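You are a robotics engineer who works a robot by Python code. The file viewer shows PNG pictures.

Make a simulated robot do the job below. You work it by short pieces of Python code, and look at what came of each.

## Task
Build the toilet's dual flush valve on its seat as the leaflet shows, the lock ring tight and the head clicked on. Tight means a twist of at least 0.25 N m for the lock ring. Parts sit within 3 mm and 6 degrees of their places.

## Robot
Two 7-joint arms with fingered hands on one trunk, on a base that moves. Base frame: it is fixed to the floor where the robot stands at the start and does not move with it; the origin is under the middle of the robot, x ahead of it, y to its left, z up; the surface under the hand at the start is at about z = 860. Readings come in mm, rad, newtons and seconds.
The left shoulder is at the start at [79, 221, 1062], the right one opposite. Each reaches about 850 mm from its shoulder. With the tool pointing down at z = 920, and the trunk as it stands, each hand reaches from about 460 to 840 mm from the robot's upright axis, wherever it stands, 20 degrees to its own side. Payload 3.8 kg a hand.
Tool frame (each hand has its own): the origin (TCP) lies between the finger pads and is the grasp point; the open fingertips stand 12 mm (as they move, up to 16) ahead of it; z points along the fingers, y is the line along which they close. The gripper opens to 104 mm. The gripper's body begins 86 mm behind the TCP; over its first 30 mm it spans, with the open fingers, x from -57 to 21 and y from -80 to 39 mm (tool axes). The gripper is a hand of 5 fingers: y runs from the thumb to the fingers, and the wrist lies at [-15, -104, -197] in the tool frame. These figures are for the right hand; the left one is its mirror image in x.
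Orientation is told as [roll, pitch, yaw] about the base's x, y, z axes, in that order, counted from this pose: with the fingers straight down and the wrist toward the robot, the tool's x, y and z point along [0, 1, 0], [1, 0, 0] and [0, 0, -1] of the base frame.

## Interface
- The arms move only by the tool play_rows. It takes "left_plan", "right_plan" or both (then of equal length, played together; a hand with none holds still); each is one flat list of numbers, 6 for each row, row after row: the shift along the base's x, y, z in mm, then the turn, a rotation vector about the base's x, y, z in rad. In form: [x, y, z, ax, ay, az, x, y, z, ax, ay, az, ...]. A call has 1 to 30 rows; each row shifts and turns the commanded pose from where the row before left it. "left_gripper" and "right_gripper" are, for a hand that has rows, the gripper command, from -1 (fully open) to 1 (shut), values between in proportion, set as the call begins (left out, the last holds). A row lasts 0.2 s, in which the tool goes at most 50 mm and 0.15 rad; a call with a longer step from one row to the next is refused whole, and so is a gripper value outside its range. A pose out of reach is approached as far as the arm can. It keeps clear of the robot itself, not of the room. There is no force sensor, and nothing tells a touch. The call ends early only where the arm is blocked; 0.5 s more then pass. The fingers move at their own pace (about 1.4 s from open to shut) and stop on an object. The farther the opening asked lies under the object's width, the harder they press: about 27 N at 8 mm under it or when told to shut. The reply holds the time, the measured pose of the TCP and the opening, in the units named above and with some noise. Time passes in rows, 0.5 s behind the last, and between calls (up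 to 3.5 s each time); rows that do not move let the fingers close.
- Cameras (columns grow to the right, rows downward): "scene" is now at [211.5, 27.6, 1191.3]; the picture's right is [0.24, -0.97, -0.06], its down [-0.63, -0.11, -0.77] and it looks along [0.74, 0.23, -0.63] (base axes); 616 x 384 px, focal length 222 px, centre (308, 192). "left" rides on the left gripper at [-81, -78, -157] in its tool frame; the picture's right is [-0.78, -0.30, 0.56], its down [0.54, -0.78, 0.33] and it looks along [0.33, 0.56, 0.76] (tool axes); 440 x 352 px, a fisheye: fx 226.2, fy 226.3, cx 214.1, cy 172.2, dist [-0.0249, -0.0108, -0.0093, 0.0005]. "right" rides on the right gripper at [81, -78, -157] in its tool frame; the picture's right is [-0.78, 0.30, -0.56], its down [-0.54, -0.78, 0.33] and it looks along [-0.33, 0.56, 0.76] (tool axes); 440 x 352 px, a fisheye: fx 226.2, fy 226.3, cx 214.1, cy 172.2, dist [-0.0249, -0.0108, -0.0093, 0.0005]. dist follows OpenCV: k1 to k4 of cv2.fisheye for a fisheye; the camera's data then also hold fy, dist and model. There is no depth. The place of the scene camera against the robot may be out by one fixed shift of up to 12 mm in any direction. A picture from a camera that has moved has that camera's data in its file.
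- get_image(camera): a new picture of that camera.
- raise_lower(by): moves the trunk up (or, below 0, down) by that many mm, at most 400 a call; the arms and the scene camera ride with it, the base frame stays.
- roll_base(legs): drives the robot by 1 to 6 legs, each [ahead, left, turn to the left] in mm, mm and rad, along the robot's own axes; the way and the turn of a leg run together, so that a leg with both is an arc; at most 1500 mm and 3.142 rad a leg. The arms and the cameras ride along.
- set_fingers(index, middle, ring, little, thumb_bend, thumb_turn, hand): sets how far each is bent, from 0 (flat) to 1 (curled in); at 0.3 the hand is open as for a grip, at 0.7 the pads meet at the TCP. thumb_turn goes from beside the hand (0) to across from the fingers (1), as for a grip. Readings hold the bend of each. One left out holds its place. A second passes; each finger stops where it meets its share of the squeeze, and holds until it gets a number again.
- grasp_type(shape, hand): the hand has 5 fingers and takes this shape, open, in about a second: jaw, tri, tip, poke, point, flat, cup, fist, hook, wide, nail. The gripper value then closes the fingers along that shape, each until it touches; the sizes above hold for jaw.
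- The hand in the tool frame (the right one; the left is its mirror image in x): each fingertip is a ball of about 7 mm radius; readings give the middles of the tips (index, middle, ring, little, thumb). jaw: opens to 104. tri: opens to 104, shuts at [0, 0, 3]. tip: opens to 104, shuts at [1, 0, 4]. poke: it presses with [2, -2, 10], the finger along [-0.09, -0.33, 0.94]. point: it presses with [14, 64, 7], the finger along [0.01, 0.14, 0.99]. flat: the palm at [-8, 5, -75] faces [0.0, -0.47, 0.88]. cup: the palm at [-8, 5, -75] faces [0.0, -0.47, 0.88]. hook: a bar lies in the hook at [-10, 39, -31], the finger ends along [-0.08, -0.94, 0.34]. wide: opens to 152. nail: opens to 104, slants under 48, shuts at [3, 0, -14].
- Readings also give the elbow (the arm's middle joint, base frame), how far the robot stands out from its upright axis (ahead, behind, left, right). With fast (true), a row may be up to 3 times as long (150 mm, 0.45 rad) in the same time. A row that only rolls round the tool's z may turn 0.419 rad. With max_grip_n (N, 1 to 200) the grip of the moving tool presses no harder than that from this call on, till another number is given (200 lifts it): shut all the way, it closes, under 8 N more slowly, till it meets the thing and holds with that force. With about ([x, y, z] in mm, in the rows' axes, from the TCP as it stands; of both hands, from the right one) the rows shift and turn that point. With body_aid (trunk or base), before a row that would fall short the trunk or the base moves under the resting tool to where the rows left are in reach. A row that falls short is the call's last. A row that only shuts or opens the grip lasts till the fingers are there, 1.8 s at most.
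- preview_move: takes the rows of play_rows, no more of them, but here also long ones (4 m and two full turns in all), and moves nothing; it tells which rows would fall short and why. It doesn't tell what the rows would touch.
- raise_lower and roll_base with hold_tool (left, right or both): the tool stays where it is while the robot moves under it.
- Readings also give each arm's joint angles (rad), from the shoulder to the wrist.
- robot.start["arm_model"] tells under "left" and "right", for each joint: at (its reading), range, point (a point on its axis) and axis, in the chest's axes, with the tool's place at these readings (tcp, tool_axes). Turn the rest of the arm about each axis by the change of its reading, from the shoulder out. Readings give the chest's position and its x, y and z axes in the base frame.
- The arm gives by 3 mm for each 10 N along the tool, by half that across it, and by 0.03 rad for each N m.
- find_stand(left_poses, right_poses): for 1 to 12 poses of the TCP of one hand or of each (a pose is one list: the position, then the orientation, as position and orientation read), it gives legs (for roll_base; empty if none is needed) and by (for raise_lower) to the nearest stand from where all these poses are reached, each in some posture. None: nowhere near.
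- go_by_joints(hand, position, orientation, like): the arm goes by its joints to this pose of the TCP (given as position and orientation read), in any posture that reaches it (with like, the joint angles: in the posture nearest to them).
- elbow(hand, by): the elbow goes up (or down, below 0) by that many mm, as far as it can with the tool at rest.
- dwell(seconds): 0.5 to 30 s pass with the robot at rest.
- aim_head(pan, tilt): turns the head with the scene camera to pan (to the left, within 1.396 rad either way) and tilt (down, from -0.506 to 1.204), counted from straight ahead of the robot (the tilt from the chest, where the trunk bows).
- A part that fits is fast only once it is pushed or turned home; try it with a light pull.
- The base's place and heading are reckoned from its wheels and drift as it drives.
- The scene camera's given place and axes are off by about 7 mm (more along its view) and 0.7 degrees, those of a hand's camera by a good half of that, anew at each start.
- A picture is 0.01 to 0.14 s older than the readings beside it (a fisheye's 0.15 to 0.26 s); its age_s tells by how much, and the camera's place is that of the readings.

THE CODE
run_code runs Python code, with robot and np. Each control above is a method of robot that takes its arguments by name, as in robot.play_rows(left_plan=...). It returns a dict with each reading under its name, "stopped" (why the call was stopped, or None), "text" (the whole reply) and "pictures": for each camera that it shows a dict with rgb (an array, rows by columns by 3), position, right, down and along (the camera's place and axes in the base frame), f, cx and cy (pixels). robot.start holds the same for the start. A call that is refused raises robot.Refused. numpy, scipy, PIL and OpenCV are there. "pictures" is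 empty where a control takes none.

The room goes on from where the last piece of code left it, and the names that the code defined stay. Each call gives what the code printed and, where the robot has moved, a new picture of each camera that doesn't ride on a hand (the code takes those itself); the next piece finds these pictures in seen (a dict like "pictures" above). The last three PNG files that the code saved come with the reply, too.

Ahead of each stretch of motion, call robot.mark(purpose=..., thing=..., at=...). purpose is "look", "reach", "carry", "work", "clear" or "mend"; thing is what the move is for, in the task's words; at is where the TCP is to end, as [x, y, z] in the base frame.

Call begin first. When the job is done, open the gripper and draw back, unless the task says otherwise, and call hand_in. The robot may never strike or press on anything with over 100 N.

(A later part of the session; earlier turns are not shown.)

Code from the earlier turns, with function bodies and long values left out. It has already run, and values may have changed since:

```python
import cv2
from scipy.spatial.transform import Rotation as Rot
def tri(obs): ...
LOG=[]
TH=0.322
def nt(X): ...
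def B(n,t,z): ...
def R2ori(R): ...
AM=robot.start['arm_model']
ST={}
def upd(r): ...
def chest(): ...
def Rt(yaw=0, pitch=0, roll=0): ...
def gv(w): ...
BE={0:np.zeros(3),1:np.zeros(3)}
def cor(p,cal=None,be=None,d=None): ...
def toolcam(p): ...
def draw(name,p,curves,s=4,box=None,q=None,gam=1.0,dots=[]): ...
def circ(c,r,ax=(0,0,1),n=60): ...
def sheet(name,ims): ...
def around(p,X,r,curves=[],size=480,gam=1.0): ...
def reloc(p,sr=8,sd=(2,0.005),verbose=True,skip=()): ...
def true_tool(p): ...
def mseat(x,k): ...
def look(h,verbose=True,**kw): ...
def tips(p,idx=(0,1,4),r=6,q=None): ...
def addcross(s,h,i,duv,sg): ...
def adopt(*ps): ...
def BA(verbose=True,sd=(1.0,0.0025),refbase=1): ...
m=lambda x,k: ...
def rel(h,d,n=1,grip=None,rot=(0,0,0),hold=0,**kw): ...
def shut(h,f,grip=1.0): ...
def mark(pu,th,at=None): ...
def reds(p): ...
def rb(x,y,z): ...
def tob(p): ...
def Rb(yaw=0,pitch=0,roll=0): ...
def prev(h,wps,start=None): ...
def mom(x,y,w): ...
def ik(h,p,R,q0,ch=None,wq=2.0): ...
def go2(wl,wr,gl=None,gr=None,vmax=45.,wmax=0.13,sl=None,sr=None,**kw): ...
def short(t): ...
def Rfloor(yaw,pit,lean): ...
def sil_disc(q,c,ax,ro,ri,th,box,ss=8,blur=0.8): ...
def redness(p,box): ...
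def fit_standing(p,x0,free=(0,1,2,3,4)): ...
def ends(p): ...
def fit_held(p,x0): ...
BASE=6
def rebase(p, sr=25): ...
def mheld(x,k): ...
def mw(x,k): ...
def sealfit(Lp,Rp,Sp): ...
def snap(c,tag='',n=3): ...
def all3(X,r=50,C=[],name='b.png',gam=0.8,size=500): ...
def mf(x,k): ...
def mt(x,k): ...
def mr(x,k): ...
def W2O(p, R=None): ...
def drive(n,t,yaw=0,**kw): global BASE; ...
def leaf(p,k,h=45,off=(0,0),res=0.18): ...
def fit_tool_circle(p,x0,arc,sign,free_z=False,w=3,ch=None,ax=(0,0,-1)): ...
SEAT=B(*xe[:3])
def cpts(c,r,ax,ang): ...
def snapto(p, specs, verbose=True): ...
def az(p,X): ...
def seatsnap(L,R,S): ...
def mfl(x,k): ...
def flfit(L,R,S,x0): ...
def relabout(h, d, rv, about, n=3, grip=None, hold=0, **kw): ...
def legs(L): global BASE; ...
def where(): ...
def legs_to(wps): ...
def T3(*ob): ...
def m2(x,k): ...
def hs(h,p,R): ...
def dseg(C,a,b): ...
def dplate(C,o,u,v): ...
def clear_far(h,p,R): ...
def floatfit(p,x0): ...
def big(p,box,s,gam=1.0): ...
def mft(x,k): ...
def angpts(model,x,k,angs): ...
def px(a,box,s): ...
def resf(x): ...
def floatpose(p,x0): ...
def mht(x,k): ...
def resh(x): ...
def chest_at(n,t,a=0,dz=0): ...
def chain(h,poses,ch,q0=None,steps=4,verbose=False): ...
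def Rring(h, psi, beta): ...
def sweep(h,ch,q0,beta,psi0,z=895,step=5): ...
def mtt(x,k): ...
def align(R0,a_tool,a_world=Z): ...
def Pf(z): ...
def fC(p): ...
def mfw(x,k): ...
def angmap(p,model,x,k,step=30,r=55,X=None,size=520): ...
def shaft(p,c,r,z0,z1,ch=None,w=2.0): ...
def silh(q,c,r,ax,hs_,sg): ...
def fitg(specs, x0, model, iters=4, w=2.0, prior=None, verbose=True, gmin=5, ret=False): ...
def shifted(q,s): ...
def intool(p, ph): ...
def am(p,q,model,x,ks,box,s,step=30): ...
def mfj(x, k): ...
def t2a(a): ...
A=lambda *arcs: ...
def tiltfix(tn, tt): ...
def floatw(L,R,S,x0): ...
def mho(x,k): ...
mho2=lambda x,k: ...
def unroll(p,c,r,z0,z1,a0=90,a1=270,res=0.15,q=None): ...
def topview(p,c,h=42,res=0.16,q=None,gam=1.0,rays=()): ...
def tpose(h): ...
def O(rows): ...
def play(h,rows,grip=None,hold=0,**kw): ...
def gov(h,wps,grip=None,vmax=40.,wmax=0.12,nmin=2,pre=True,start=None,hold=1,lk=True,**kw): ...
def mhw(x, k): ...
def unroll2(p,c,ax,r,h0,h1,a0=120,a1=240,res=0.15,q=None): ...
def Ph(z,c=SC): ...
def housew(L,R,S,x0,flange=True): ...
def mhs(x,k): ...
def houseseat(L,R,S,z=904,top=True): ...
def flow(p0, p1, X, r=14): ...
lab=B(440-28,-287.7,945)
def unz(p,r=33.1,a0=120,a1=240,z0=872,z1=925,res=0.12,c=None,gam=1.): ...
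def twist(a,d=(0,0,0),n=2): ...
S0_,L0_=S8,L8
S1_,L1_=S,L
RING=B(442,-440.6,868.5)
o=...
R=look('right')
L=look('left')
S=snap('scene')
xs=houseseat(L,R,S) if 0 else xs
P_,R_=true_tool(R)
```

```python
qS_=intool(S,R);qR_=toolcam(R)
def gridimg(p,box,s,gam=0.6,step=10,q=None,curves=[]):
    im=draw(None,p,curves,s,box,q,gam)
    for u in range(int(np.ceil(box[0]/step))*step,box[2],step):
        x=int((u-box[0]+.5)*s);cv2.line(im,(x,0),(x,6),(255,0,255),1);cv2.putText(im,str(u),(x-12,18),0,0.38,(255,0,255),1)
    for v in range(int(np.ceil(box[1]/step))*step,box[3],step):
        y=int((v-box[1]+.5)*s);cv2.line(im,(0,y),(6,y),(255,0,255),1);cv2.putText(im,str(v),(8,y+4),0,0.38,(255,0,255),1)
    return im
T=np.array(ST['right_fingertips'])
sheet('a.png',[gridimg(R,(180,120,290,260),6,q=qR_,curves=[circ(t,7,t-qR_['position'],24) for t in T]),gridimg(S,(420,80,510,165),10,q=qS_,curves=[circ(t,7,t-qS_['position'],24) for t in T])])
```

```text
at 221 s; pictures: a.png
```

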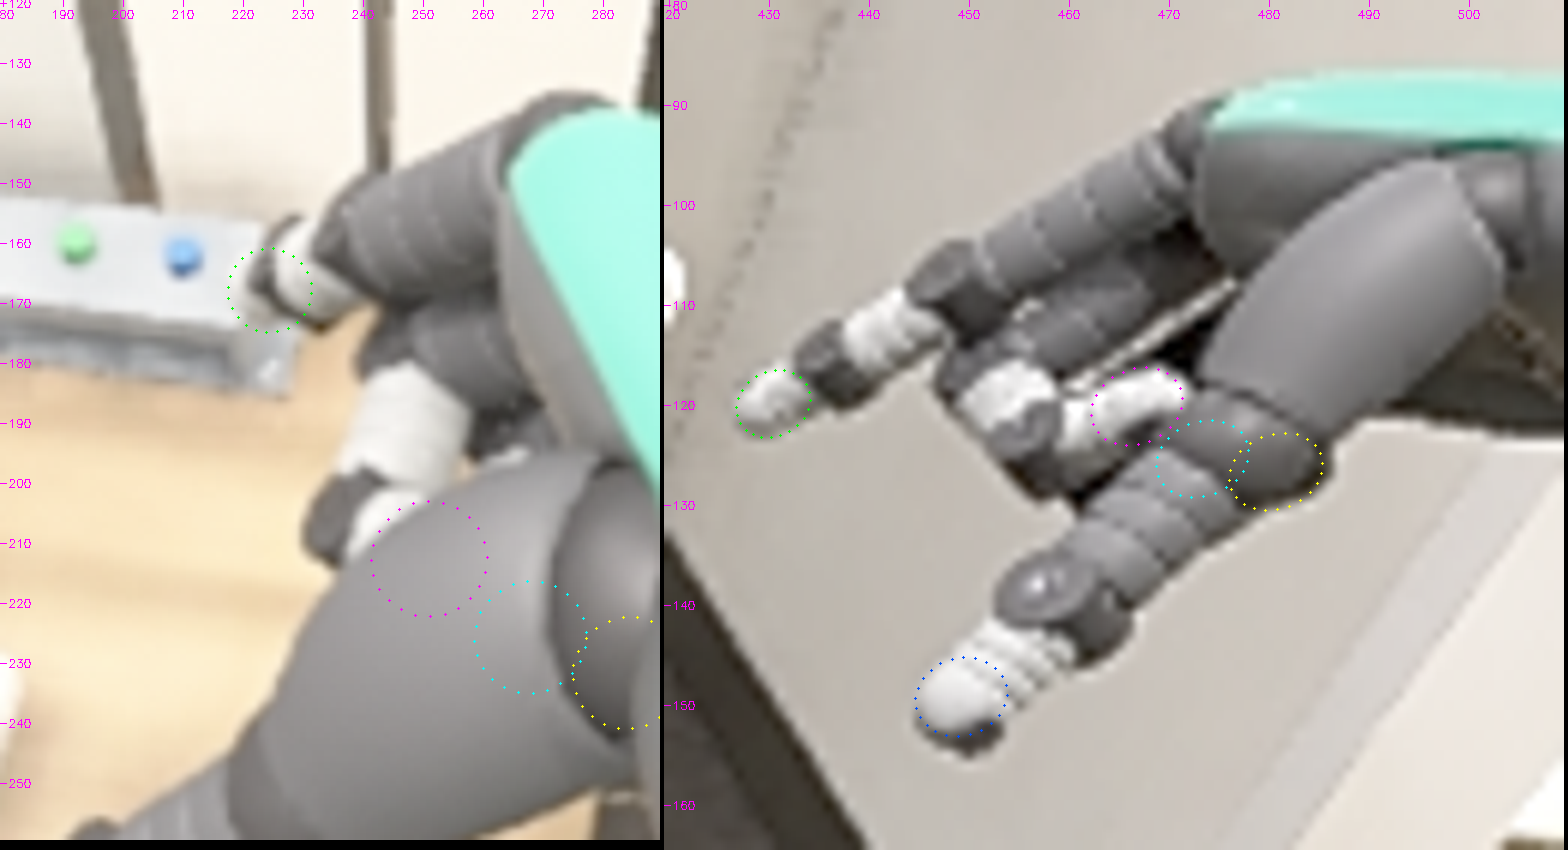

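```python
J={}
for k,a,b in [('mDIP',(239,207),(456.5,122.5)),('mPIP',(249,181),(451.5,116.5)),('iPIP',(241,161),(449,107.5)),('iMCP',(276,152),(477,96)),('tMCP',(232,250),(478,124)),('tCMC',(285,220),(500,101))]:
    X,e=tri([(qR_,*a),(qS_,*b)]);J[k]=X;print(k,X.round(1),e)
pts_={'mDIP':(J['mDIP'],8),'mPIP':(J['mPIP'],9),'rDIP':(J['mDIP']+[-17,-3,-4],8),'rPIP':(J['mPIP']+[-17,-3,-4],9),'lDIP':(J['mDIP']+[-30,-5,-16],7.5),'lPIP':(J['mPIP']+[-33,-8,-18],8.5),'palmtop':(np.array([18,15,-68.]),4)}
for beta in (35,40,45,50,55,60):
    b=np.radians(beta);o=[]
    for k,(X,r) in pts_.items():
        X=X-[0,0,2.5];rho=-X[2]*np.sin(b)-X[0]*np.cos(b);hh=X[0]*np.sin(b)-X[2]*np.cos(b)
        o.append(f"{k} {np.hypot(rho,X[1])-r:.0f}/{hh-r:.0f}")
    print(beta,' | '.join(o))
```

```text
mDIP [ -6.9   4.2 -31.2] [array([-0.2, -0.4]), array([0.1, 0.1])]
mPIP [ -9.5  32.3 -30.7] [array([-0.6, -1. ]), array([0.3, 0.4])]
iPIP [  7.   40.1 -36.1] [array([-0.5, -0.9]), array([0.2, 0.4])]
iMCP [  6.8  24.  -79.6] [array([1.3, 2.4]), array([-0.6, -0.8])]
tMCP [  1.6 -39.3 -53.2] [array([1.8, 2.7]), array([-1.1, -0.7])]
tCMC [  7.  -27.5 -94.8] [array([0.1, 0.2]), array([-0.1, -0. ])]
35 mDIP 17/16 | mPIP 33/13 | rDIP 33/9 | rPIP 43/6 | lDIP 51/12 | lPIP 60/9 | palmtop 26/64
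40 mDIP 19/13 | mPIP 34/10 | rDIP 35/5 | rPIP 44/2 | lDIP 53/7 | lPIP 61/3 | palmtop 31/62
45 mDIP 21/11 | mPIP 35/8 | rDIP 36/2 | rPIP 45/-1 | lDIP 54/2 | lPIP 62/-2 | palmtop 36/59
50 mDIP 23/8 | mPIP 36/5 | rDIP 36/-2 | rPIP 45/-5 | lDIP 54/-4 | lPIP 62/-8 | palmtop 41/55
55 mDIP 24/6 | mPIP 37/2 | rDIP 37/-6 | rPIP 45/-9 | lDIP 54/-9 | lPIP 62/-14 | palmtop 46/51
60 mDIP 25/3 | mPIP 38/-1 | rDIP 37/-10 | rPIP 45/-13 | lDIP 54/-15 | lPIP 61/-20 | palmtop 50/47
at 221 s; pictures: none, as the robot has not moved
```

```python
upd(robot.set_fingers(hand='right',index=0.31,middle=0.0,ring=0.0,little=0.0,thumb_bend=0.31,thumb_turn=1.0));print(ST['right_fingertips'],ST['right_bend'])
upd(robot.raise_lower(by=-160));print(ST['right_fingertips'],ST['right_bend'],ST['trunk travel left (down, up)'],ST['chest position'])
S=snap('scene');reloc(S);R=look('right');L=look('left');print(nt(tpose('right')[0]))
def mrg(x,k):
    ax=B(x[3],x[4],1);ax/=np.linalg.norm(ax);c=B(*x[:3])
    h,r={'to':(0,x[5]),'ti':(0,x[6]),'bo':(-x[7],x[5])}[k];return c+ax*h,r,ax
xr0=np.array([442,-440.6,877,0,0,39,29,17.])
sheet('a.png',[angmap(p,mrg,xr0,['to','ti','bo'],r=70,size=560) for p in (L,R,S)])
```

```text
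[[6.0, 56.7, 3.2], [-10.0, 3.6, -26.6], [-26.2, -0.3, -32.5], [-38.0, -3.6, -43.3], [0.3, -58.4, 1.9]] [0.31, 0.8, 0.82, 0.84, 0.35, 0.98]
[[6.0, 56.7, 3.2], [-10.0, 69.1, -6.9], [-29.8, 60.0, -12.0], [-46.0, 48.5, -25.3], [0.3, -58.4, 1.9]] [0.31, 0.25, 0.31, 0.43, 0.35, 0.98] [-140.0, 316.0] [41.2, -169.5, 1060.8]
reloc 196 scene 16 / 16 med 0.07 d ntz [ 0.36  1.77 -0.78] mrad [-0.96 -1.07 -1.32]
reloc 197 right 14 / 14 med 0.13 d ntz [ 3.4   0.88 -2.07] mrad [-1.61  5.13 -3.09]
  true right [ 443.53 -441.24  939.56] rpy [41.82  0.64 -5.34]
reloc 198 left 17 / 18 med 0.08 d ntz [ 2.53 -0.03 -1.5 ] mrad [-0.25 -2.47  2.57]
  true left [ 434.33   42.18 1049.46] rpy [ -0.02   0.16 -24.08]
[ 440.92 -441.67  942.1 ]
Traceback (most recent call last):
  File "code148", line 8, in <module>
    sheet('a.png',[angmap(p,mrg,xr0,['to','ti','bo'],r=70,size=560) for p in (L,R,S)])
                   ~~~~~~^^^^^^^^^^^^^^^^^^^^^^^^^^^^^^^^^^^^^^^^^^
  File "code114", line 5, in angmap
    q=cor(p);X=model(x,k)[0] if X is None else X
               ~~~~~^^^^^
  File "code148", line 6, in mrg
    h,r={'to':(0,x[5]),'ti':(0,x[6]),'bo':(-x[7],x[5])}[k];return c+ax*h,r,ax
        ~~~~~~~~~~~~~~~~~~~~~~~~~~~~~~~~~~~~~~~~~~~~~~~^^^
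TypeError: unhashable type: 'list'
at 225 s; pictures: scene
```

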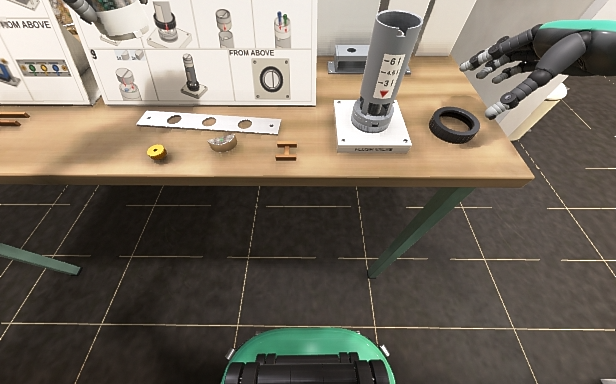

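```python
print(nt(cor(S)['position']),ST['chest axes'],ST['head pan, tilt'],ST['right_joint angles'],ST['left_joint angles'])
RC=B(442,-440.6,877)
sheet('a.png',[angmap(p,mrg,xr0,['to','ti','bo'],X=RC,r=70,size=560) for p in (L,R,S)])
S8=snap('scene',n=8);reloc(S8)
sheet('b.png',[around(S8,SEAT,55,[],700),unz(S8,res=0.1,z0=872,z1=930)])
```

```text
[ 118.53 -180.42 1139.48] [[0.9214, 0.2916, -0.2569], [-0.3018, 0.9534, 0.0001], [0.2449, 0.0774, 0.9664]] [0.0, 0.721] [0.726, 1.723, -0.454, 2.068, -1.171, 0.618, -2.499] [1.559, 0.932, -0.613, 1.918, 1.375, -1.733, 0.372]
reloc 199 scene 16 / 16 med 0.07 d ntz [ 0.35  1.77 -0.78] mrad [-0.96 -1.08 -1.33]
at 225 s; pictures: a.png, b.png
```

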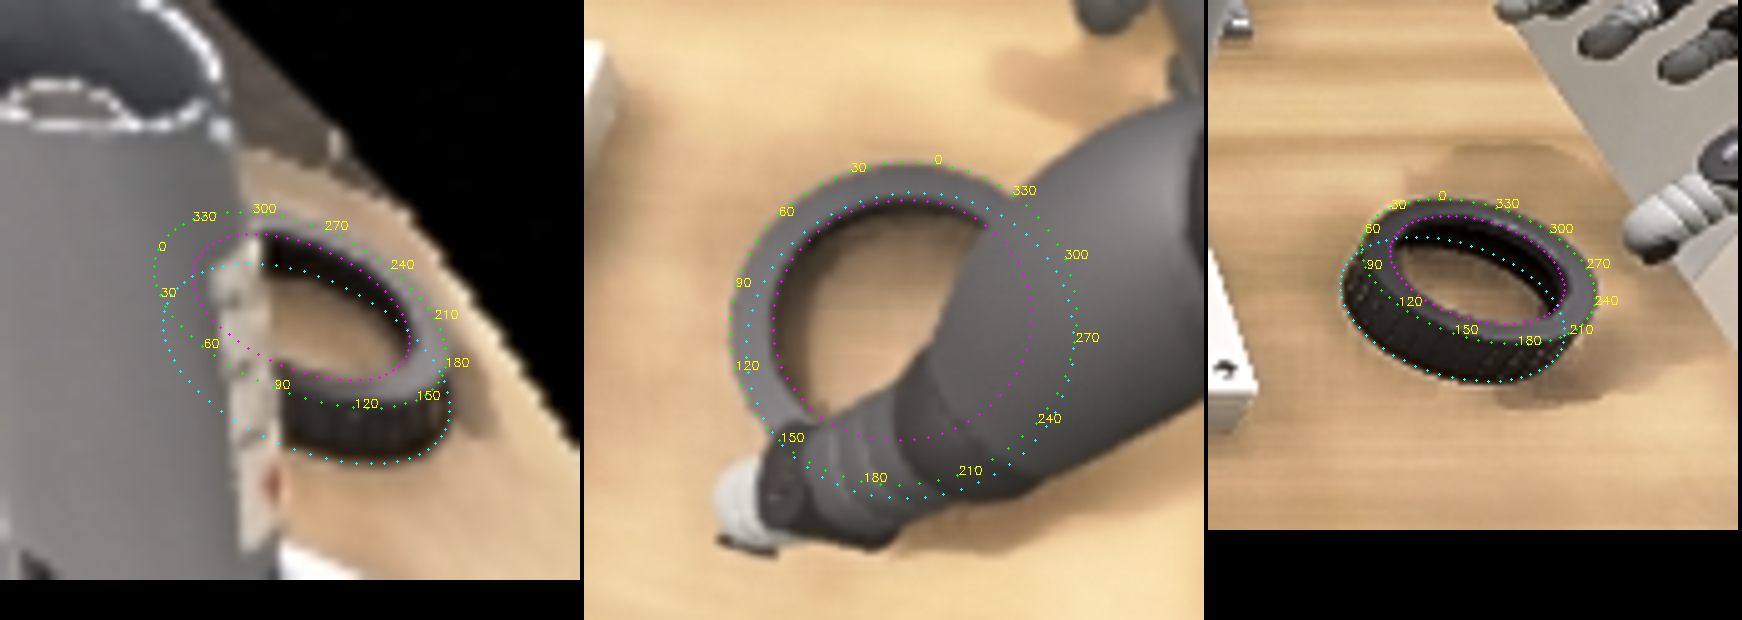

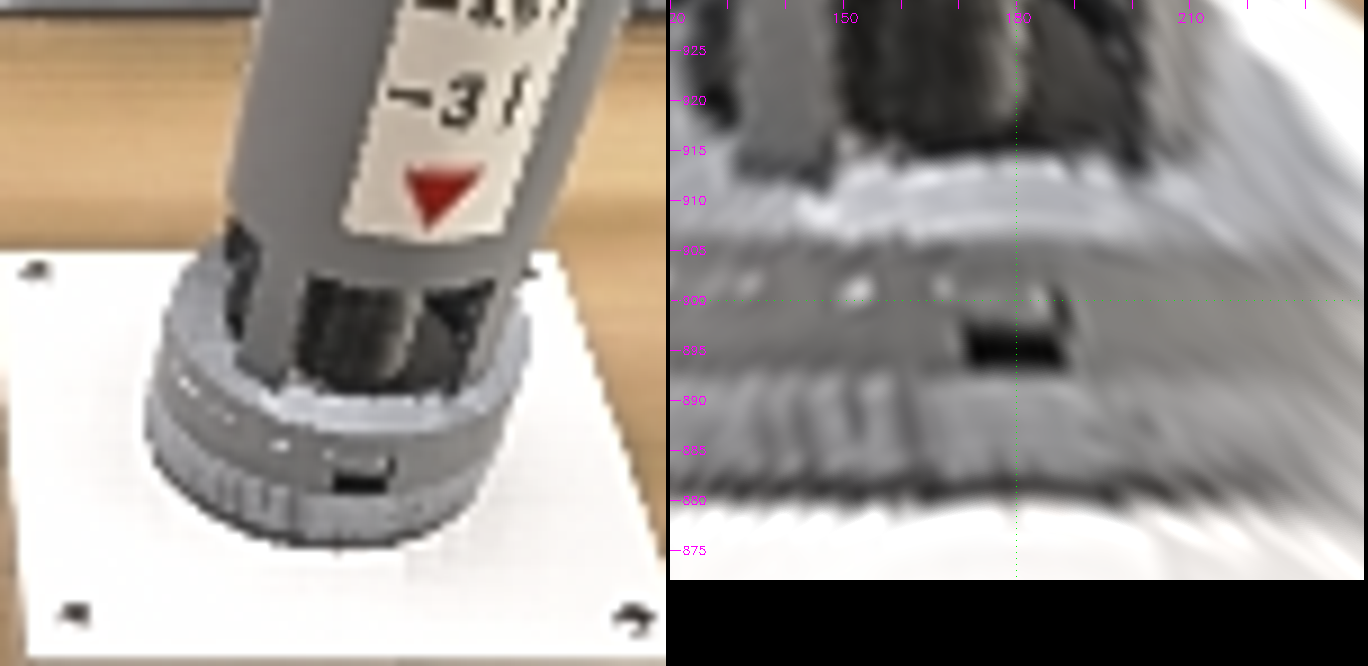

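```python
sp=[(R,'to',dict(arc=(340,495),sign=1,ch=(1,0,0))),(R,'ti',dict(arc=(345,490),sign=1)),(S,'to',dict(arc=(240,420),sign=1,ch=(1,0,0))),(S,'bo',dict(arc=(70,230),sign=1)),(S,'to',dict(arc=(90,210),sign=-1)),(S,'ti',dict(arc=(100,210),sign=-1,ch=(1,0,0))),(L,'bo',dict(arc=(100,190),sign=1)),(L,'to',dict(arc=(100,170),sign=-1))]
xr=fitg(sp,xr0,mrg,prior=lambda x:[x[3]*1000,x[4]*1000])
r=robot.get_image(camera='right');print([k for k in r if k not in('pictures',)])
# swing range with the bowed trunk
qf=np.array(ST['right_joint angles'])
def sweep2(h,ch,q0,Rf,psi0,c,step=5):
    rg=np.array(AM[h]['range']);o=chain(h,[(c+[0,0,150],Rf(psi0)),(c,Rf(psi0))],ch,q0,steps=8);res=[]
    if o[-1][0]>1: return o[-1][:3]
    for sg in (1,-1):
        q=o[-1][3];psi=psi0
        while abs(psi-psi0)<200:
            q2,e=ik(h,c,Rf(psi+sg*step),q,ch)
            if e>0.5 or np.abs(q2-q).max()>0.5: break
            q=q2;psi+=sg*step
        m=np.minimum(q-rg[:,0],rg[:,1]-q);res.append((psi,int(m.argmin())+1,q.round(1).tolist()))
    return res
cp,cR=chest();be=BE[BASE];x_,y_,_=ST['robot x, y, heading'];Rz=Rot.from_euler('z',be[2]).as_matrix();c_=np.array([x_,y_,0]);CHT=(Rz@(cp-c_)+c_+[be[0],be[1],0],Rz@cR)
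for beta in (40,45): print(beta,sweep2('right',CHT,qf,lambda a:Rring('right',a,beta),85,B(440,-288,900)))
for psi in (60,70,85): o=chain('right',[(RING+[0,0,3],Rring('right',psi,42))],CHT,verbose=True)
```

```text
fit [ 440.92 -440.84  878.71    0.     -0.     38.61   29.62   19.35] r:to(31,-0.13,0.13) r:ti(29,-0.00,0.13) s:to(36,+0.13,0.13) s:bo(32,-0.01,0.12) s:to(24,+0.06,0.12) s:ti(20,-0.01,0.13) l:bo(18,+0.12,0.12) l:to(13,+0.12,0.12)
['stopped', 'text', 'taken']
40 [(130, 7, [1.1, 0.9, -0.6, 1.7, -1.3, 1.3, -3.0]), (-75, 6, [2.3, -0.2, -2.6, 1.0, -0.7, 2.0, 0.7])]
45 [(130, 7, [1.1, 0.8, -0.6, 1.7, -1.3, 1.3, -3.0]), (-70, 6, [2.3, -0.2, -2.5, 1.1, -0.8, 2.0, 0.7])]
[ 442. -441.  872.] (np.float64(0.0), np.float64(0.2), 4) [ 0.73  1.73 -0.67  2.31 -2.33  0.58 -1.22] elb [  13. -688. 1086.]
[ 442. -441.  872.] (np.float64(0.0), np.float64(0.29), 4) [ 0.64  1.76 -0.6   2.22 -1.97  0.41 -1.66] elb [  14. -687. 1095.]
[ 442. -441.  872.] (np.float64(0.0), np.float64(0.44), 7) [ 0.64  1.67 -0.56  2.06 -1.24  0.47 -2.57] elb [  24. -689. 1072.]
at 225 s; pictures: none, as the robot has not moved
```

```python
RING=B(xr[0],xr[1],870.3)
pa=np.array([5.7,90,1.0]);pa/=np.linalg.norm(pa);v=np.cross(pa,[0,1,0]);Rc=Rot.from_rotvec(v/np.linalg.norm(v)*np.arcsin(np.linalg.norm(v))).as_matrix()
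pm=np.array([3.1,0,3.0]);BETA=42
def ringpose(c,psi,beta=None):
    R_=Rring('right',psi,BETA if beta is None else beta)@Rc;return np.array(c)-R_@pm,R_
P0=tpose('right');P0=(P0[0]+B(1.5,0,-1),P0[1])
R=gov('right',[ringpose(RING+[0,0,28],88)],start=P0,vmax=20,hold=2)
T=np.array(ST['right_fingertips']);print(T,ST['right_bend']);P_,R_=true_tool(R);print([nt(P_+R_@t-RING-[0,0,28]).round(1) for t in T])
S=snap('scene');reloc(S)
sheet('a.png',[around(p,RING+[0,0,20],130,[circ(*mrg(xr,'to'))],750,0.7) for p in (R,S)])
```

```text
right open 100.8 q [0.684, 1.707, -0.532, 2.059, -1.18, 0.546, -2.553] t 227.0
reloc 200 right 9 / 9 med 0.08 d ntz [0.79 0.83 0.5 ] mrad [-1.36  3.27 -1.66]
  true right [ 439.38 -445.08  896.9 ] rpy [41.76  1.93 -5.21]
  err ntz [-1.17  0.06 -1.56] deg [-0.18 -0.   -0.08]
[[  6.   56.7   3.2]
 [-10.3  87.2  -8.3]
 [-31.1  78.6 -13.1]
 [-50.   63.2 -27.7]
 [  1.1 -58.5   1.9]] [0.31, 0.14, 0.17, 0.22, 0.33, 0.97]
[array([55.5, -2.8, -1.7]), array([ 84. , -25.3,  -5. ]), array([ 73.4, -43.1, -15. ]), array([ 55.9, -65.4, -16.2]), array([-59.6,   3.2,  -0.1])]
reloc 201 scene 16 / 16 med 0.07 d ntz [ 0.13  1.25 -0.9 ] mrad [-0.38 -1.79 -0.57]
at 227 s; pictures: scene, a.png
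```

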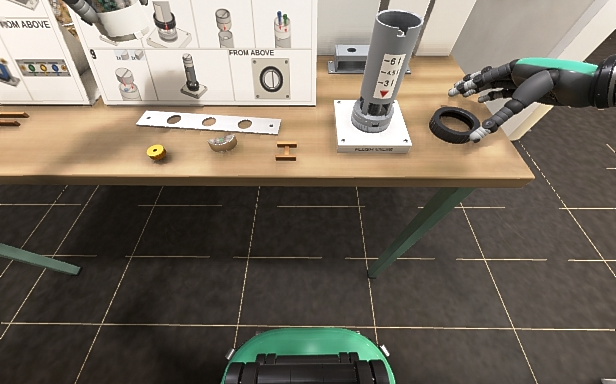

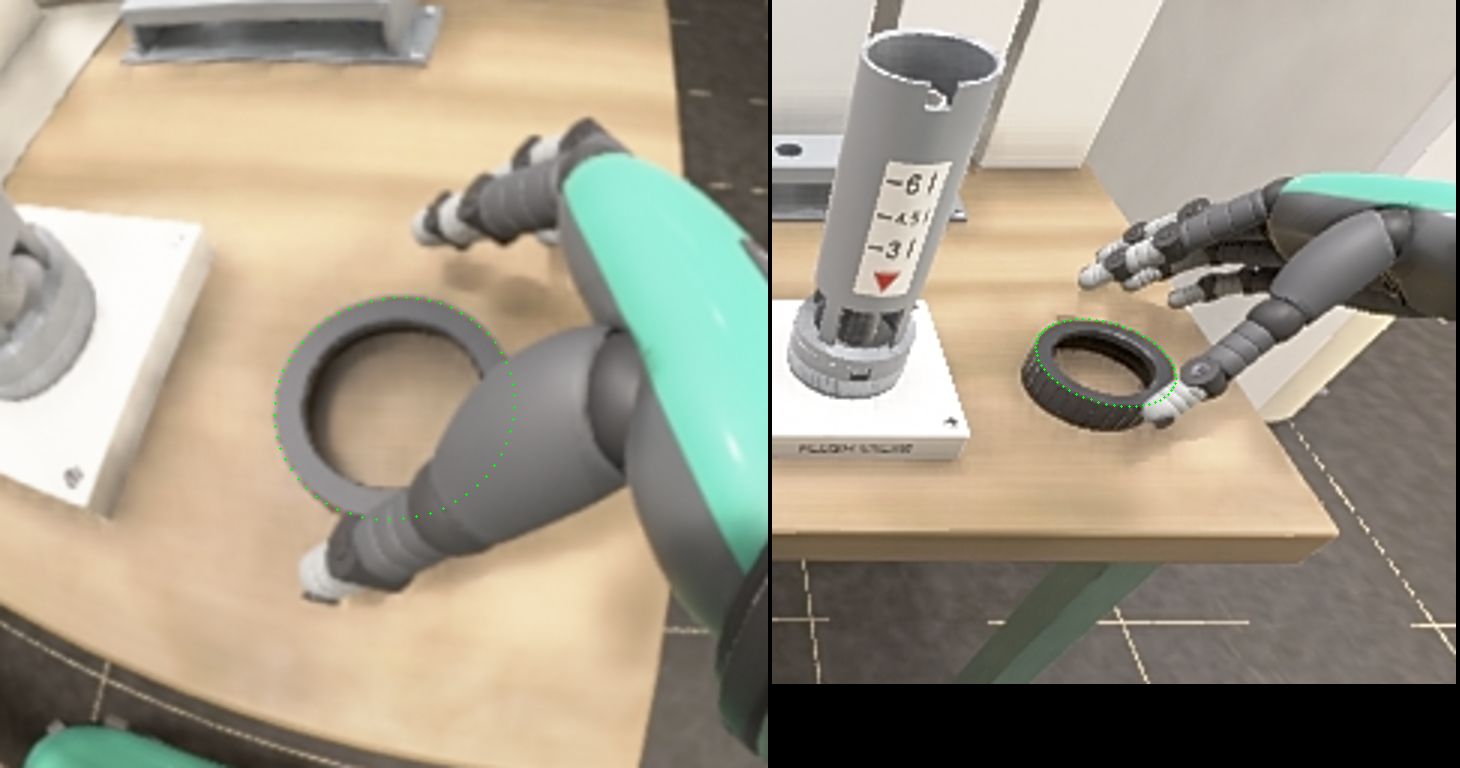

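```python
BETA=34
R=gov('right',[ringpose(RING+[0,0,14],88)],vmax=10,wmax=0.06,hold=2,max_grip_n=200)
T=np.array(ST['right_fingertips']);print(T,ST['right_bend']);P_,R_=true_tool(R);print([nt(P_+R_@t-RING-[0,0,14]).round(1) for t in T])
S=snap('scene');reloc(S)
sheet('a.png',[around(p,RING+[0,0,20],130,[circ(*mrg(xr,'to'))],750,0.7) for p in (R,S)])
```

```text
right open 100.9 q [0.642, 1.637, -0.438, 2.084, -1.47, 0.667, -2.382] t 228.4
reloc 202 right 4 / 5 med 0.3 d ntz [ 0.37  1.51 -1.03] mrad [ 1.01 -5.05  5.12]
  true right [ 442.24 -442.96  882.86] rpy [34.19  1.15 -4.81]
  err ntz [ 1.7   2.11 -2.2 ] deg [ 0.21 -0.37  0.54]
[[  6.   56.7   3.2]
 [ -9.5 105.6 -19. ]
 [-32.9  98.4 -23.7]
 [-52.9  76.9 -36.8]
 [  1.1 -58.5   1.9]] [0.31, 0.0, 0.0, 0.0, 0.32, 0.99]
[array([58.4, -0.1, -1.9]), array([105.2, -29.5,   6.8]), array([ 96. , -50.8,  -2.3]), array([ 72.5, -72.8,  -2.3]), array([-56.8,   4.8,  -1.2])]
reloc 203 scene 16 / 16 med 0.07 d ntz [ 0.22  1.44 -0.71] mrad [-0.63 -1.41 -0.66]
at 228 s; pictures: scene, a.png
```

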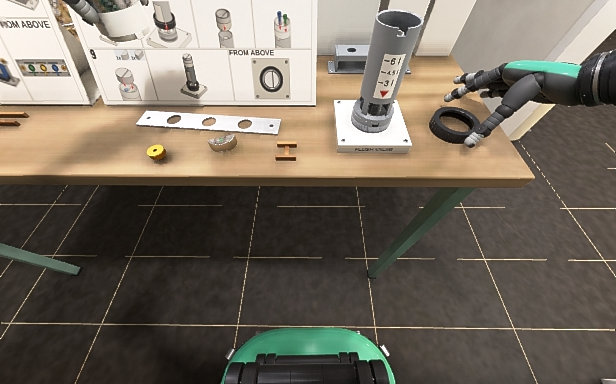

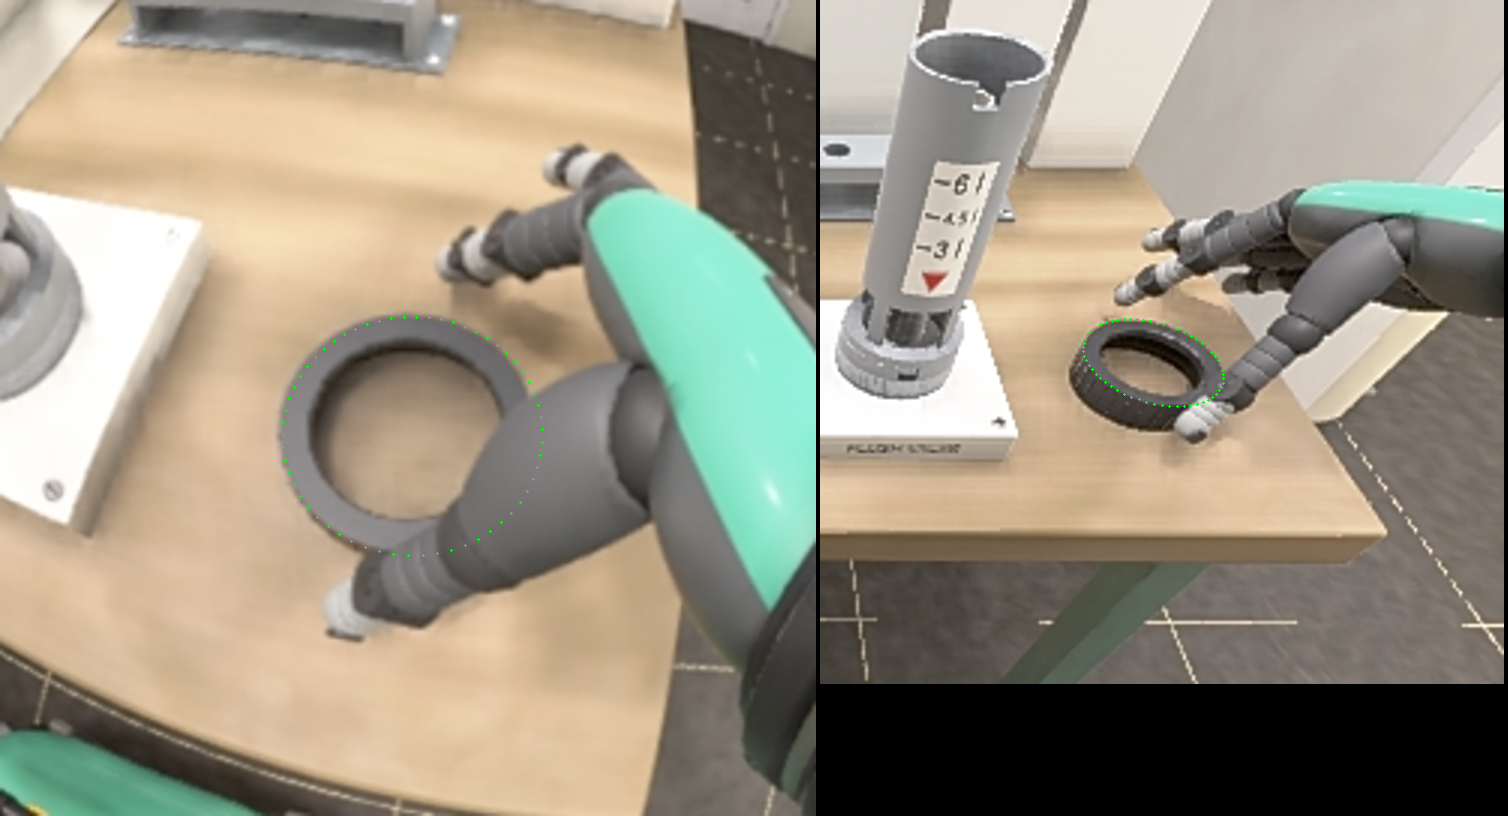

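```python
RT=B(*xr[:3])
snapto(R,[(RT,38.8,dict(sign=1,ch=(1,0,0),arc=(310,510))),(RT,29.6,dict(sign=1,arc=(320,520)))])
P_,R_=true_tool(R);print('pinch mid',nt(P_+R_@pm-RING))
R=gov('right',[ringpose(RING+[0,0,0.7],88)],vmax=6,hold=1,max_grip_n=22)
P_,R_=true_tool(R)
snapto(R,[(RT,38.8,dict(sign=1,ch=(1,0,0),arc=(310,350))),(RT,38.8,dict(sign=1,ch=(1,0,0),arc=(20,150))),(RT,29.6,dict(sign=1,arc=(320,520)))])
P_,R_=true_tool(R);print('pinch mid',nt(P_+R_@pm-RING));T=np.array(ST['right_fingertips']);print([nt(P_+R_@t-RING).round(1) for t in T])
S=snap('scene');reloc(S)
sheet('a.png',[around(p,RING+[0,0,10],90,[circ(*mrg(xr,'to'))]+tips(R,(0,4),7,cor(p)),750,0.7) for p in (R,S)])
```

```text
snap right [-0.98 -2.02  1.  ] 80 0.17
pinch mid [ 0.74  0.07 12.82]
right open 100.4 q [0.623, 1.634, -0.454, 2.086, -1.499, 0.644, -2.363] t 229.5
reloc 204 right 2 / 4 med 0.39 d ntz [ 0.44  0.48 -0.69] mrad [ 2.56 -6.    7.68]
  true right [ 442.08 -442.11  871.67] rpy [34.13  1.62 -5.13]
  err ntz [ 1.54  2.96 -0.09] deg [0.18 0.11 0.23]
 snap right [-1.35 -2.    1.47] 70 0.22
pinch mid [0.23 0.92 2.1 ]
[array([56.9, -1.6,  2. ]), array([103.6, -31.2,  10.2]), array([ 94.2, -52.5,   1.2]), array([ 70.7, -74.4,   1.4]), array([-57.6,   2.8,   2.6])]
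reloc 205 scene 16 / 16 med 0.08 d ntz [ 0.16  1.37 -0.9 ] mrad [-0.57 -1.74 -0.79]
at 230 s; pictures: scene, a.png
```

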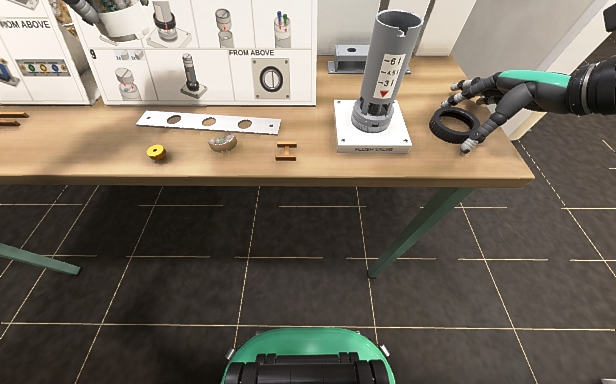

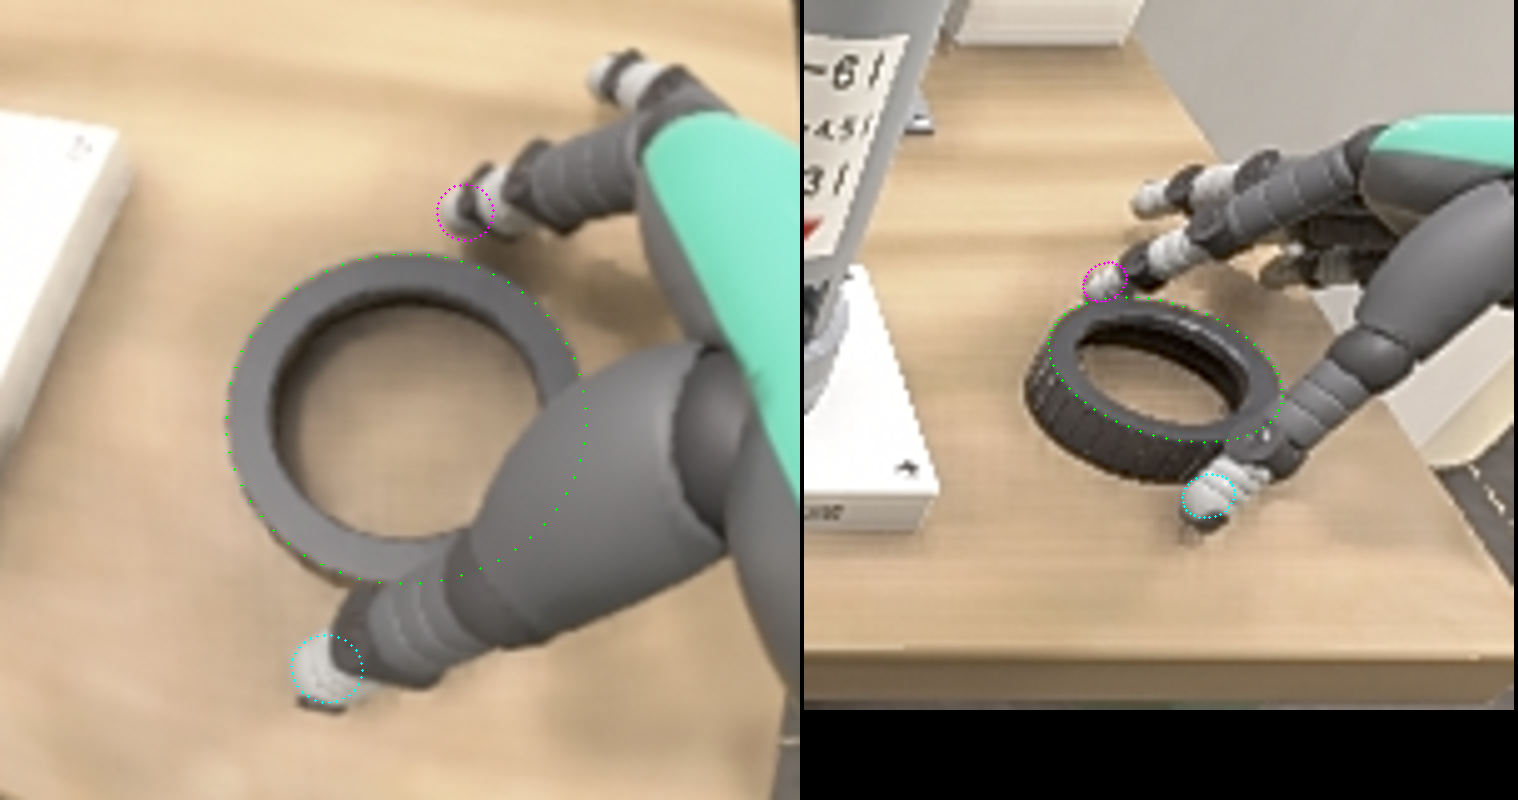

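```python
upd(robot.set_fingers(hand='right',index=0.46,thumb_bend=0.48));print(ST['right_fingertips'],ST['right_bend'],ST['right_opening'])
R=look('right');S=snap('scene');reloc(S)
sheet('a.png',[around(p,RING+[0,0,10],90,[circ(*mrg(xr,'to'))],750,0.7) for p in (R,S)])
```

```text
[[6.7, 57.9, 2.5], [-9.5, 105.6, -19.0], [-32.9, 98.4, -23.7], [-52.9, 76.9, -36.8], [-1.8, -51.9, 3.7]] [0.31, 0.0, 0.0, 0.0, 0.2, 1.0] 93.7
reloc 206 right 2 / 5 med 0.84 d ntz [ 0.11  0.63 -1.78] mrad [ 0.15 -2.99  7.1 ]
  true right [ 441.36 -442.47  870.68] rpy [33.98  1.74 -5.17]
reloc 207 scene 16 / 16 med 0.08 d ntz [ 0.18  1.24 -0.83] mrad [-0.38 -1.62 -0.49]
at 231 s; pictures: scene, a.png
```

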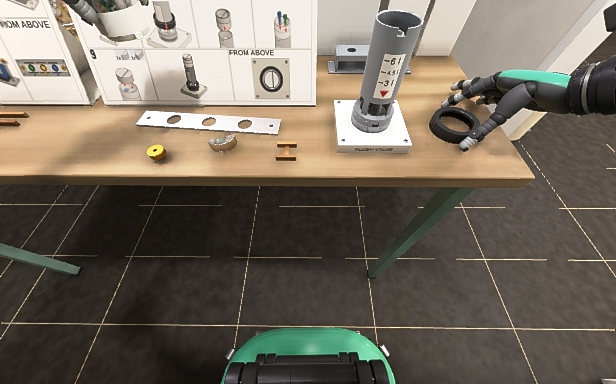

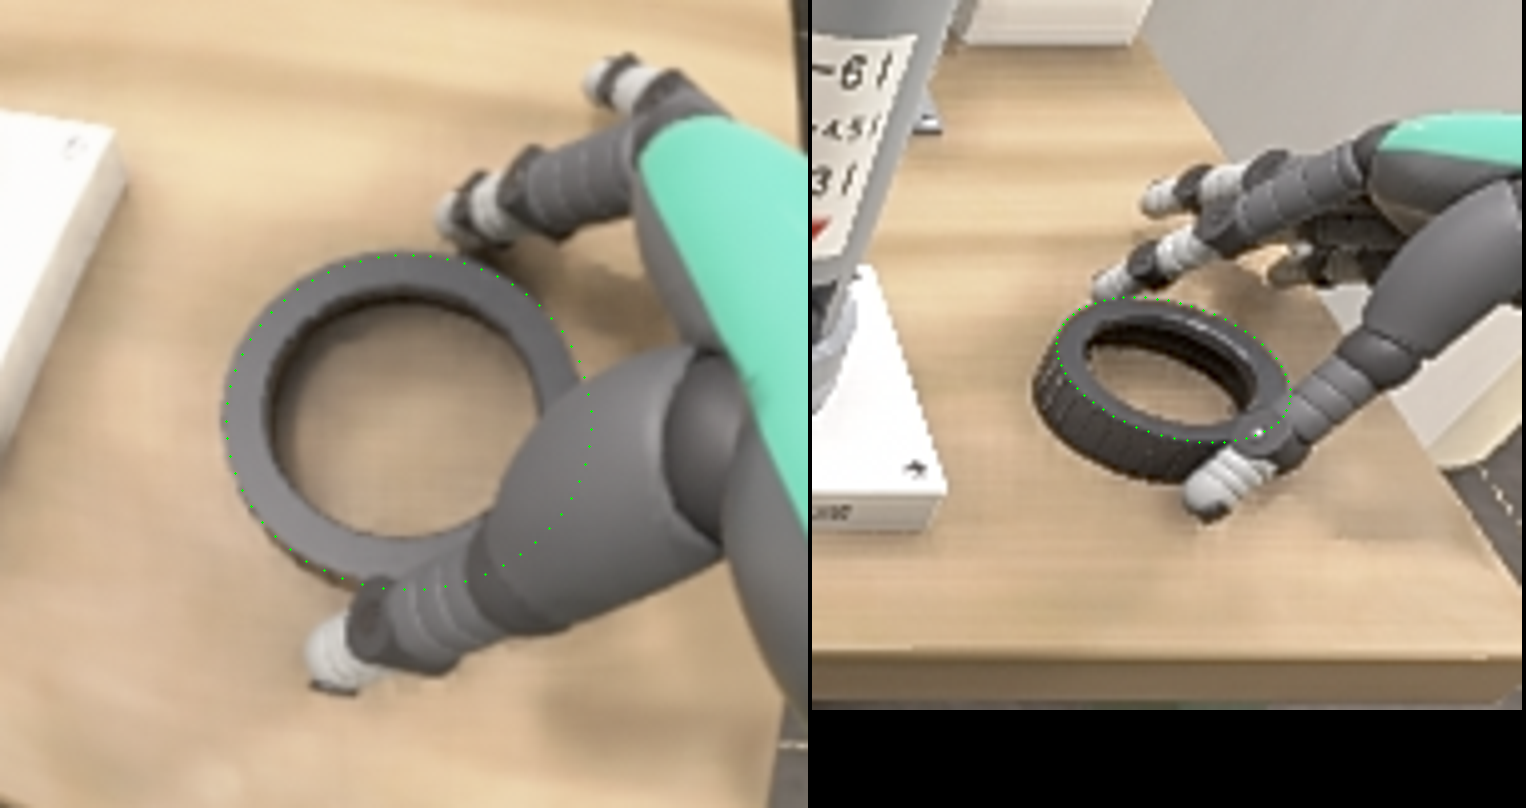

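```python
r=upd(robot.dwell(seconds=0.8));print(r['text'][:1500])
print(ST['right_fingertips'],ST['right_bend'],ST['right_opening'])
R=look('right');S=snap('scene');reloc(S)
sheet('a.png',[around(p,RING+[0,0,10],90,[circ(*mrg(xr,'to'))],750,0.7) for p in (R,S)])
```

```text
clock: 231.6
left_position: [433.2, 175.5, 1048.1]
left_orientation: [-0.003, 0.008, -0.13]
left_opening: 45.6
left_shape: jaw
left_bend: [0.51, 0.5, 0.56, 0.56, 0.55, 1.0]
left_fingertips: [[-6.4, 32.3, 4.1], [10.0, 33.1, 3.9], [27.1, 26.5, -0.2], [43.1, 28.5, -13.0], [-0.3, -30.6, 3.0]]
left_joint angles: [1.557, 0.934, -0.614, 1.918, 1.375, -1.731, 0.37]
left_elbow: [121.5, 323.5, 1022.9]
right_position: [579.5, -288.7, 871.9]
right_orientation: [0.592, 0.031, 0.193]
right_opening: 86.2
right_shape: fingers
right_bend: [0.37, 0.0, 0.0, 0.0, 0.2, 1.0]
right_fingertips: [[6.1, 48.9, 5.6], [-9.5, 105.6, -19.0], [-32.9, 98.4, -23.7], [-52.9, 76.9, -36.8], [-1.8, -51.9, 3.7]]
right_joint angles: [0.623, 1.634, -0.454, 2.086, -1.499, 0.644, -2.361]
right_elbow: [257.9, -639.9, 1064.6]
trunk travel left (down, up): [-140.0, 316.0]
robot x, y, heading: [0.2, -181.7, 0.31]
stands out: [635.0, 381.0, 526.0, 580.0]
chest position: [42.4, -169.2, 1059.9]
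chest axes: [[0.9211, 0.2915, -0.258], [-0.3017, 0.9534, 0.0], [0.246, 0.0778, 0.9661]]
head pan, tilt: [0.0, 0.721]
[[6.1, 48.9, 5.6], [-9.5, 105.6, -19.0], [-32.9, 98.4, -23.7], [-52.9, 76.9, -36.8], [-1.8, -51.9, 3.7]] [0.37, 0.0, 0.0, 0.0, 0.2, 1.0] 86.2
reloc 208 right 2 / 5 med 0.76 d ntz [ 0.09  0.67 -1.86] mrad [ 0.27 -3.23  6.93]
  true right [ 441.38 -442.4   870.52] rpy [33.99  1.72 -5.18]
reloc 209 scene 16 / 16 med 0.08 d ntz [ 0.17  1.24 -0.88] mrad [-0.33 -1.7  -0.5 ]
at 232 s; pictures: scene, a.png
```

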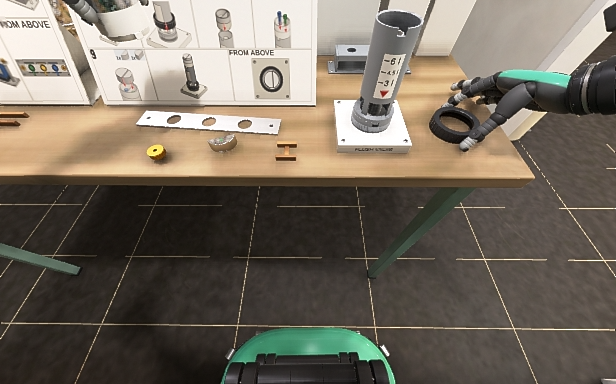

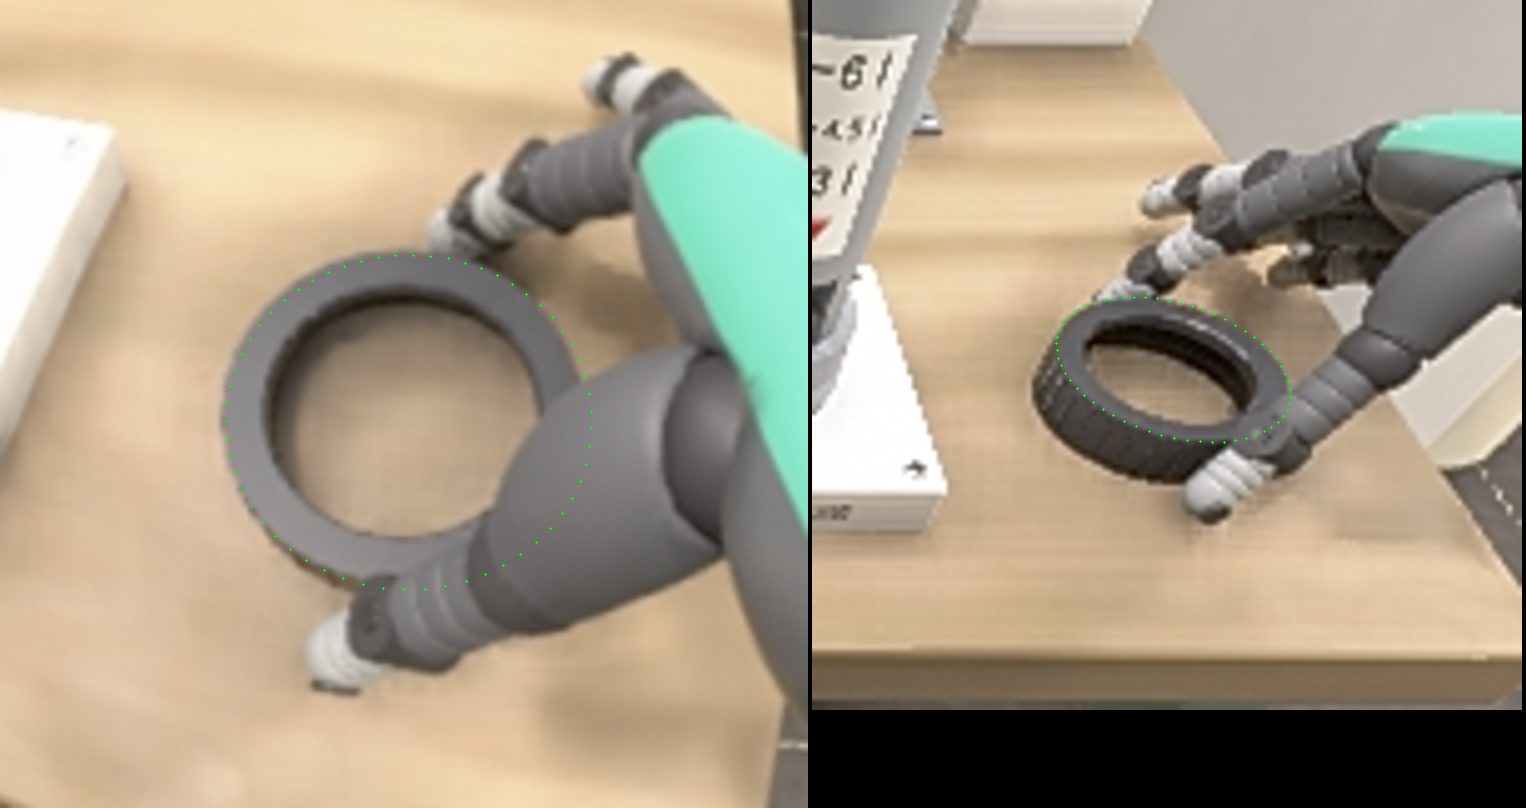

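```python
snapto(R,[(RT,38.8,dict(sign=1,ch=(1,0,0),arc=(310,350))),(RT,38.8,dict(sign=1,ch=(1,0,0),arc=(20,150))),(RT,29.6,dict(sign=1,arc=(320,520)))])
P_,R_=true_tool(R);T=np.array(ST['right_fingertips']);print([nt(P_+R_@t-RT).round(1) for t in T])
C=[circ(*mrg(xr,'to')),circ(*mrg(xr,'bo'))]
sheet('a.png',[gridimg(R,(160,215,240,285),10,curves=C+tips(R,(4,),7,cor(R))),gridimg(S,(440,110,500,160),14,curves=C+tips(R,(4,),7,cor(S)))])
```

```text
snap right [-1.16 -1.85  0.74] 69 0.18
[array([ 48.7,   0.3, -10.2]), array([103.1, -31.4,  -0.2]), array([ 93.7, -52.7,  -9.2]), array([ 70.1, -74.6,  -8.8]), array([-52.4,   1.8, -10. ])]
at 232 s; pictures: a.png
```

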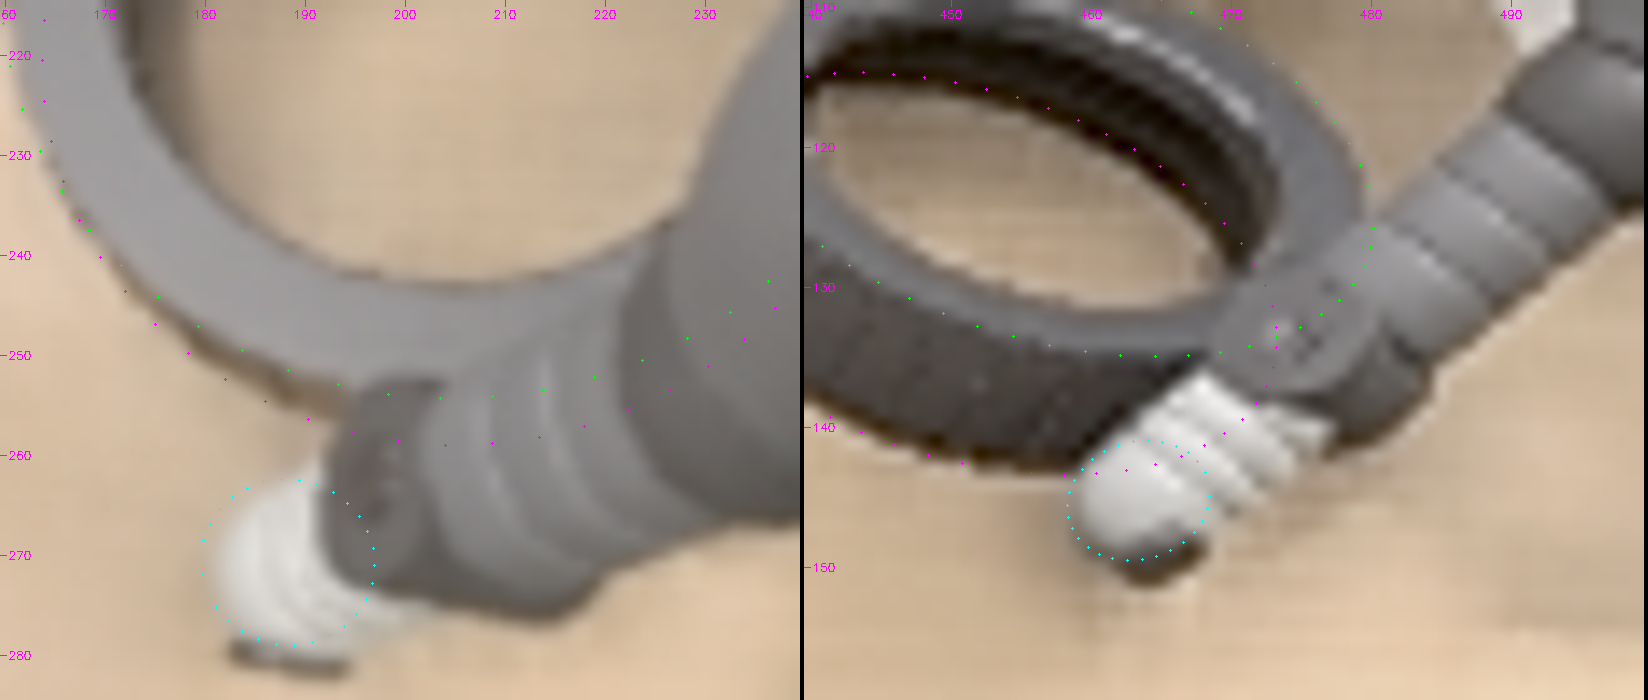

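```python
X,e=tri([(cor(R),198,264.5),(cor(S),474,133.5)]);print(nt(X-RT),e,'tool',R_.T@(X-P_))
E=circ(RT,38.7,n=720)
for dx in (0,-5,-9,-14,-18):
    Y=X+R_[:,0]*dx;print(dx,nt(Y-RT).round(1),np.linalg.norm(E-Y,axis=1).min().round(1))
tp=P_+R_@T[4];ip=X-9*R_[:,0]
print([np.linalg.norm(E-(tp+(ip-tp)*s),axis=1).min().round(1) for s in np.linspace(0,1,6)])
```

```text
[-47.81  -5.74  10.77] [array([-0.6, -1.1]), array([0.5, 0.4])] tool [  3.96 -47.29 -17.59]
0 [-47.8  -5.7  10.8] 14.3
-5 [-48.3  -9.9   8. ] 13.2
-9 [-48.6 -13.2   5.7] 13.0
-14 [-49.1 -17.3   2.9] 13.7
-18 [-49.5 -20.6   0.7] 14.9
[np.float64(16.9), np.float64(14.6), np.float64(12.9), np.float64(12.0), np.float64(12.0), np.float64(13.0)]
at 232 s; pictures: none, as the robot has not moved
```

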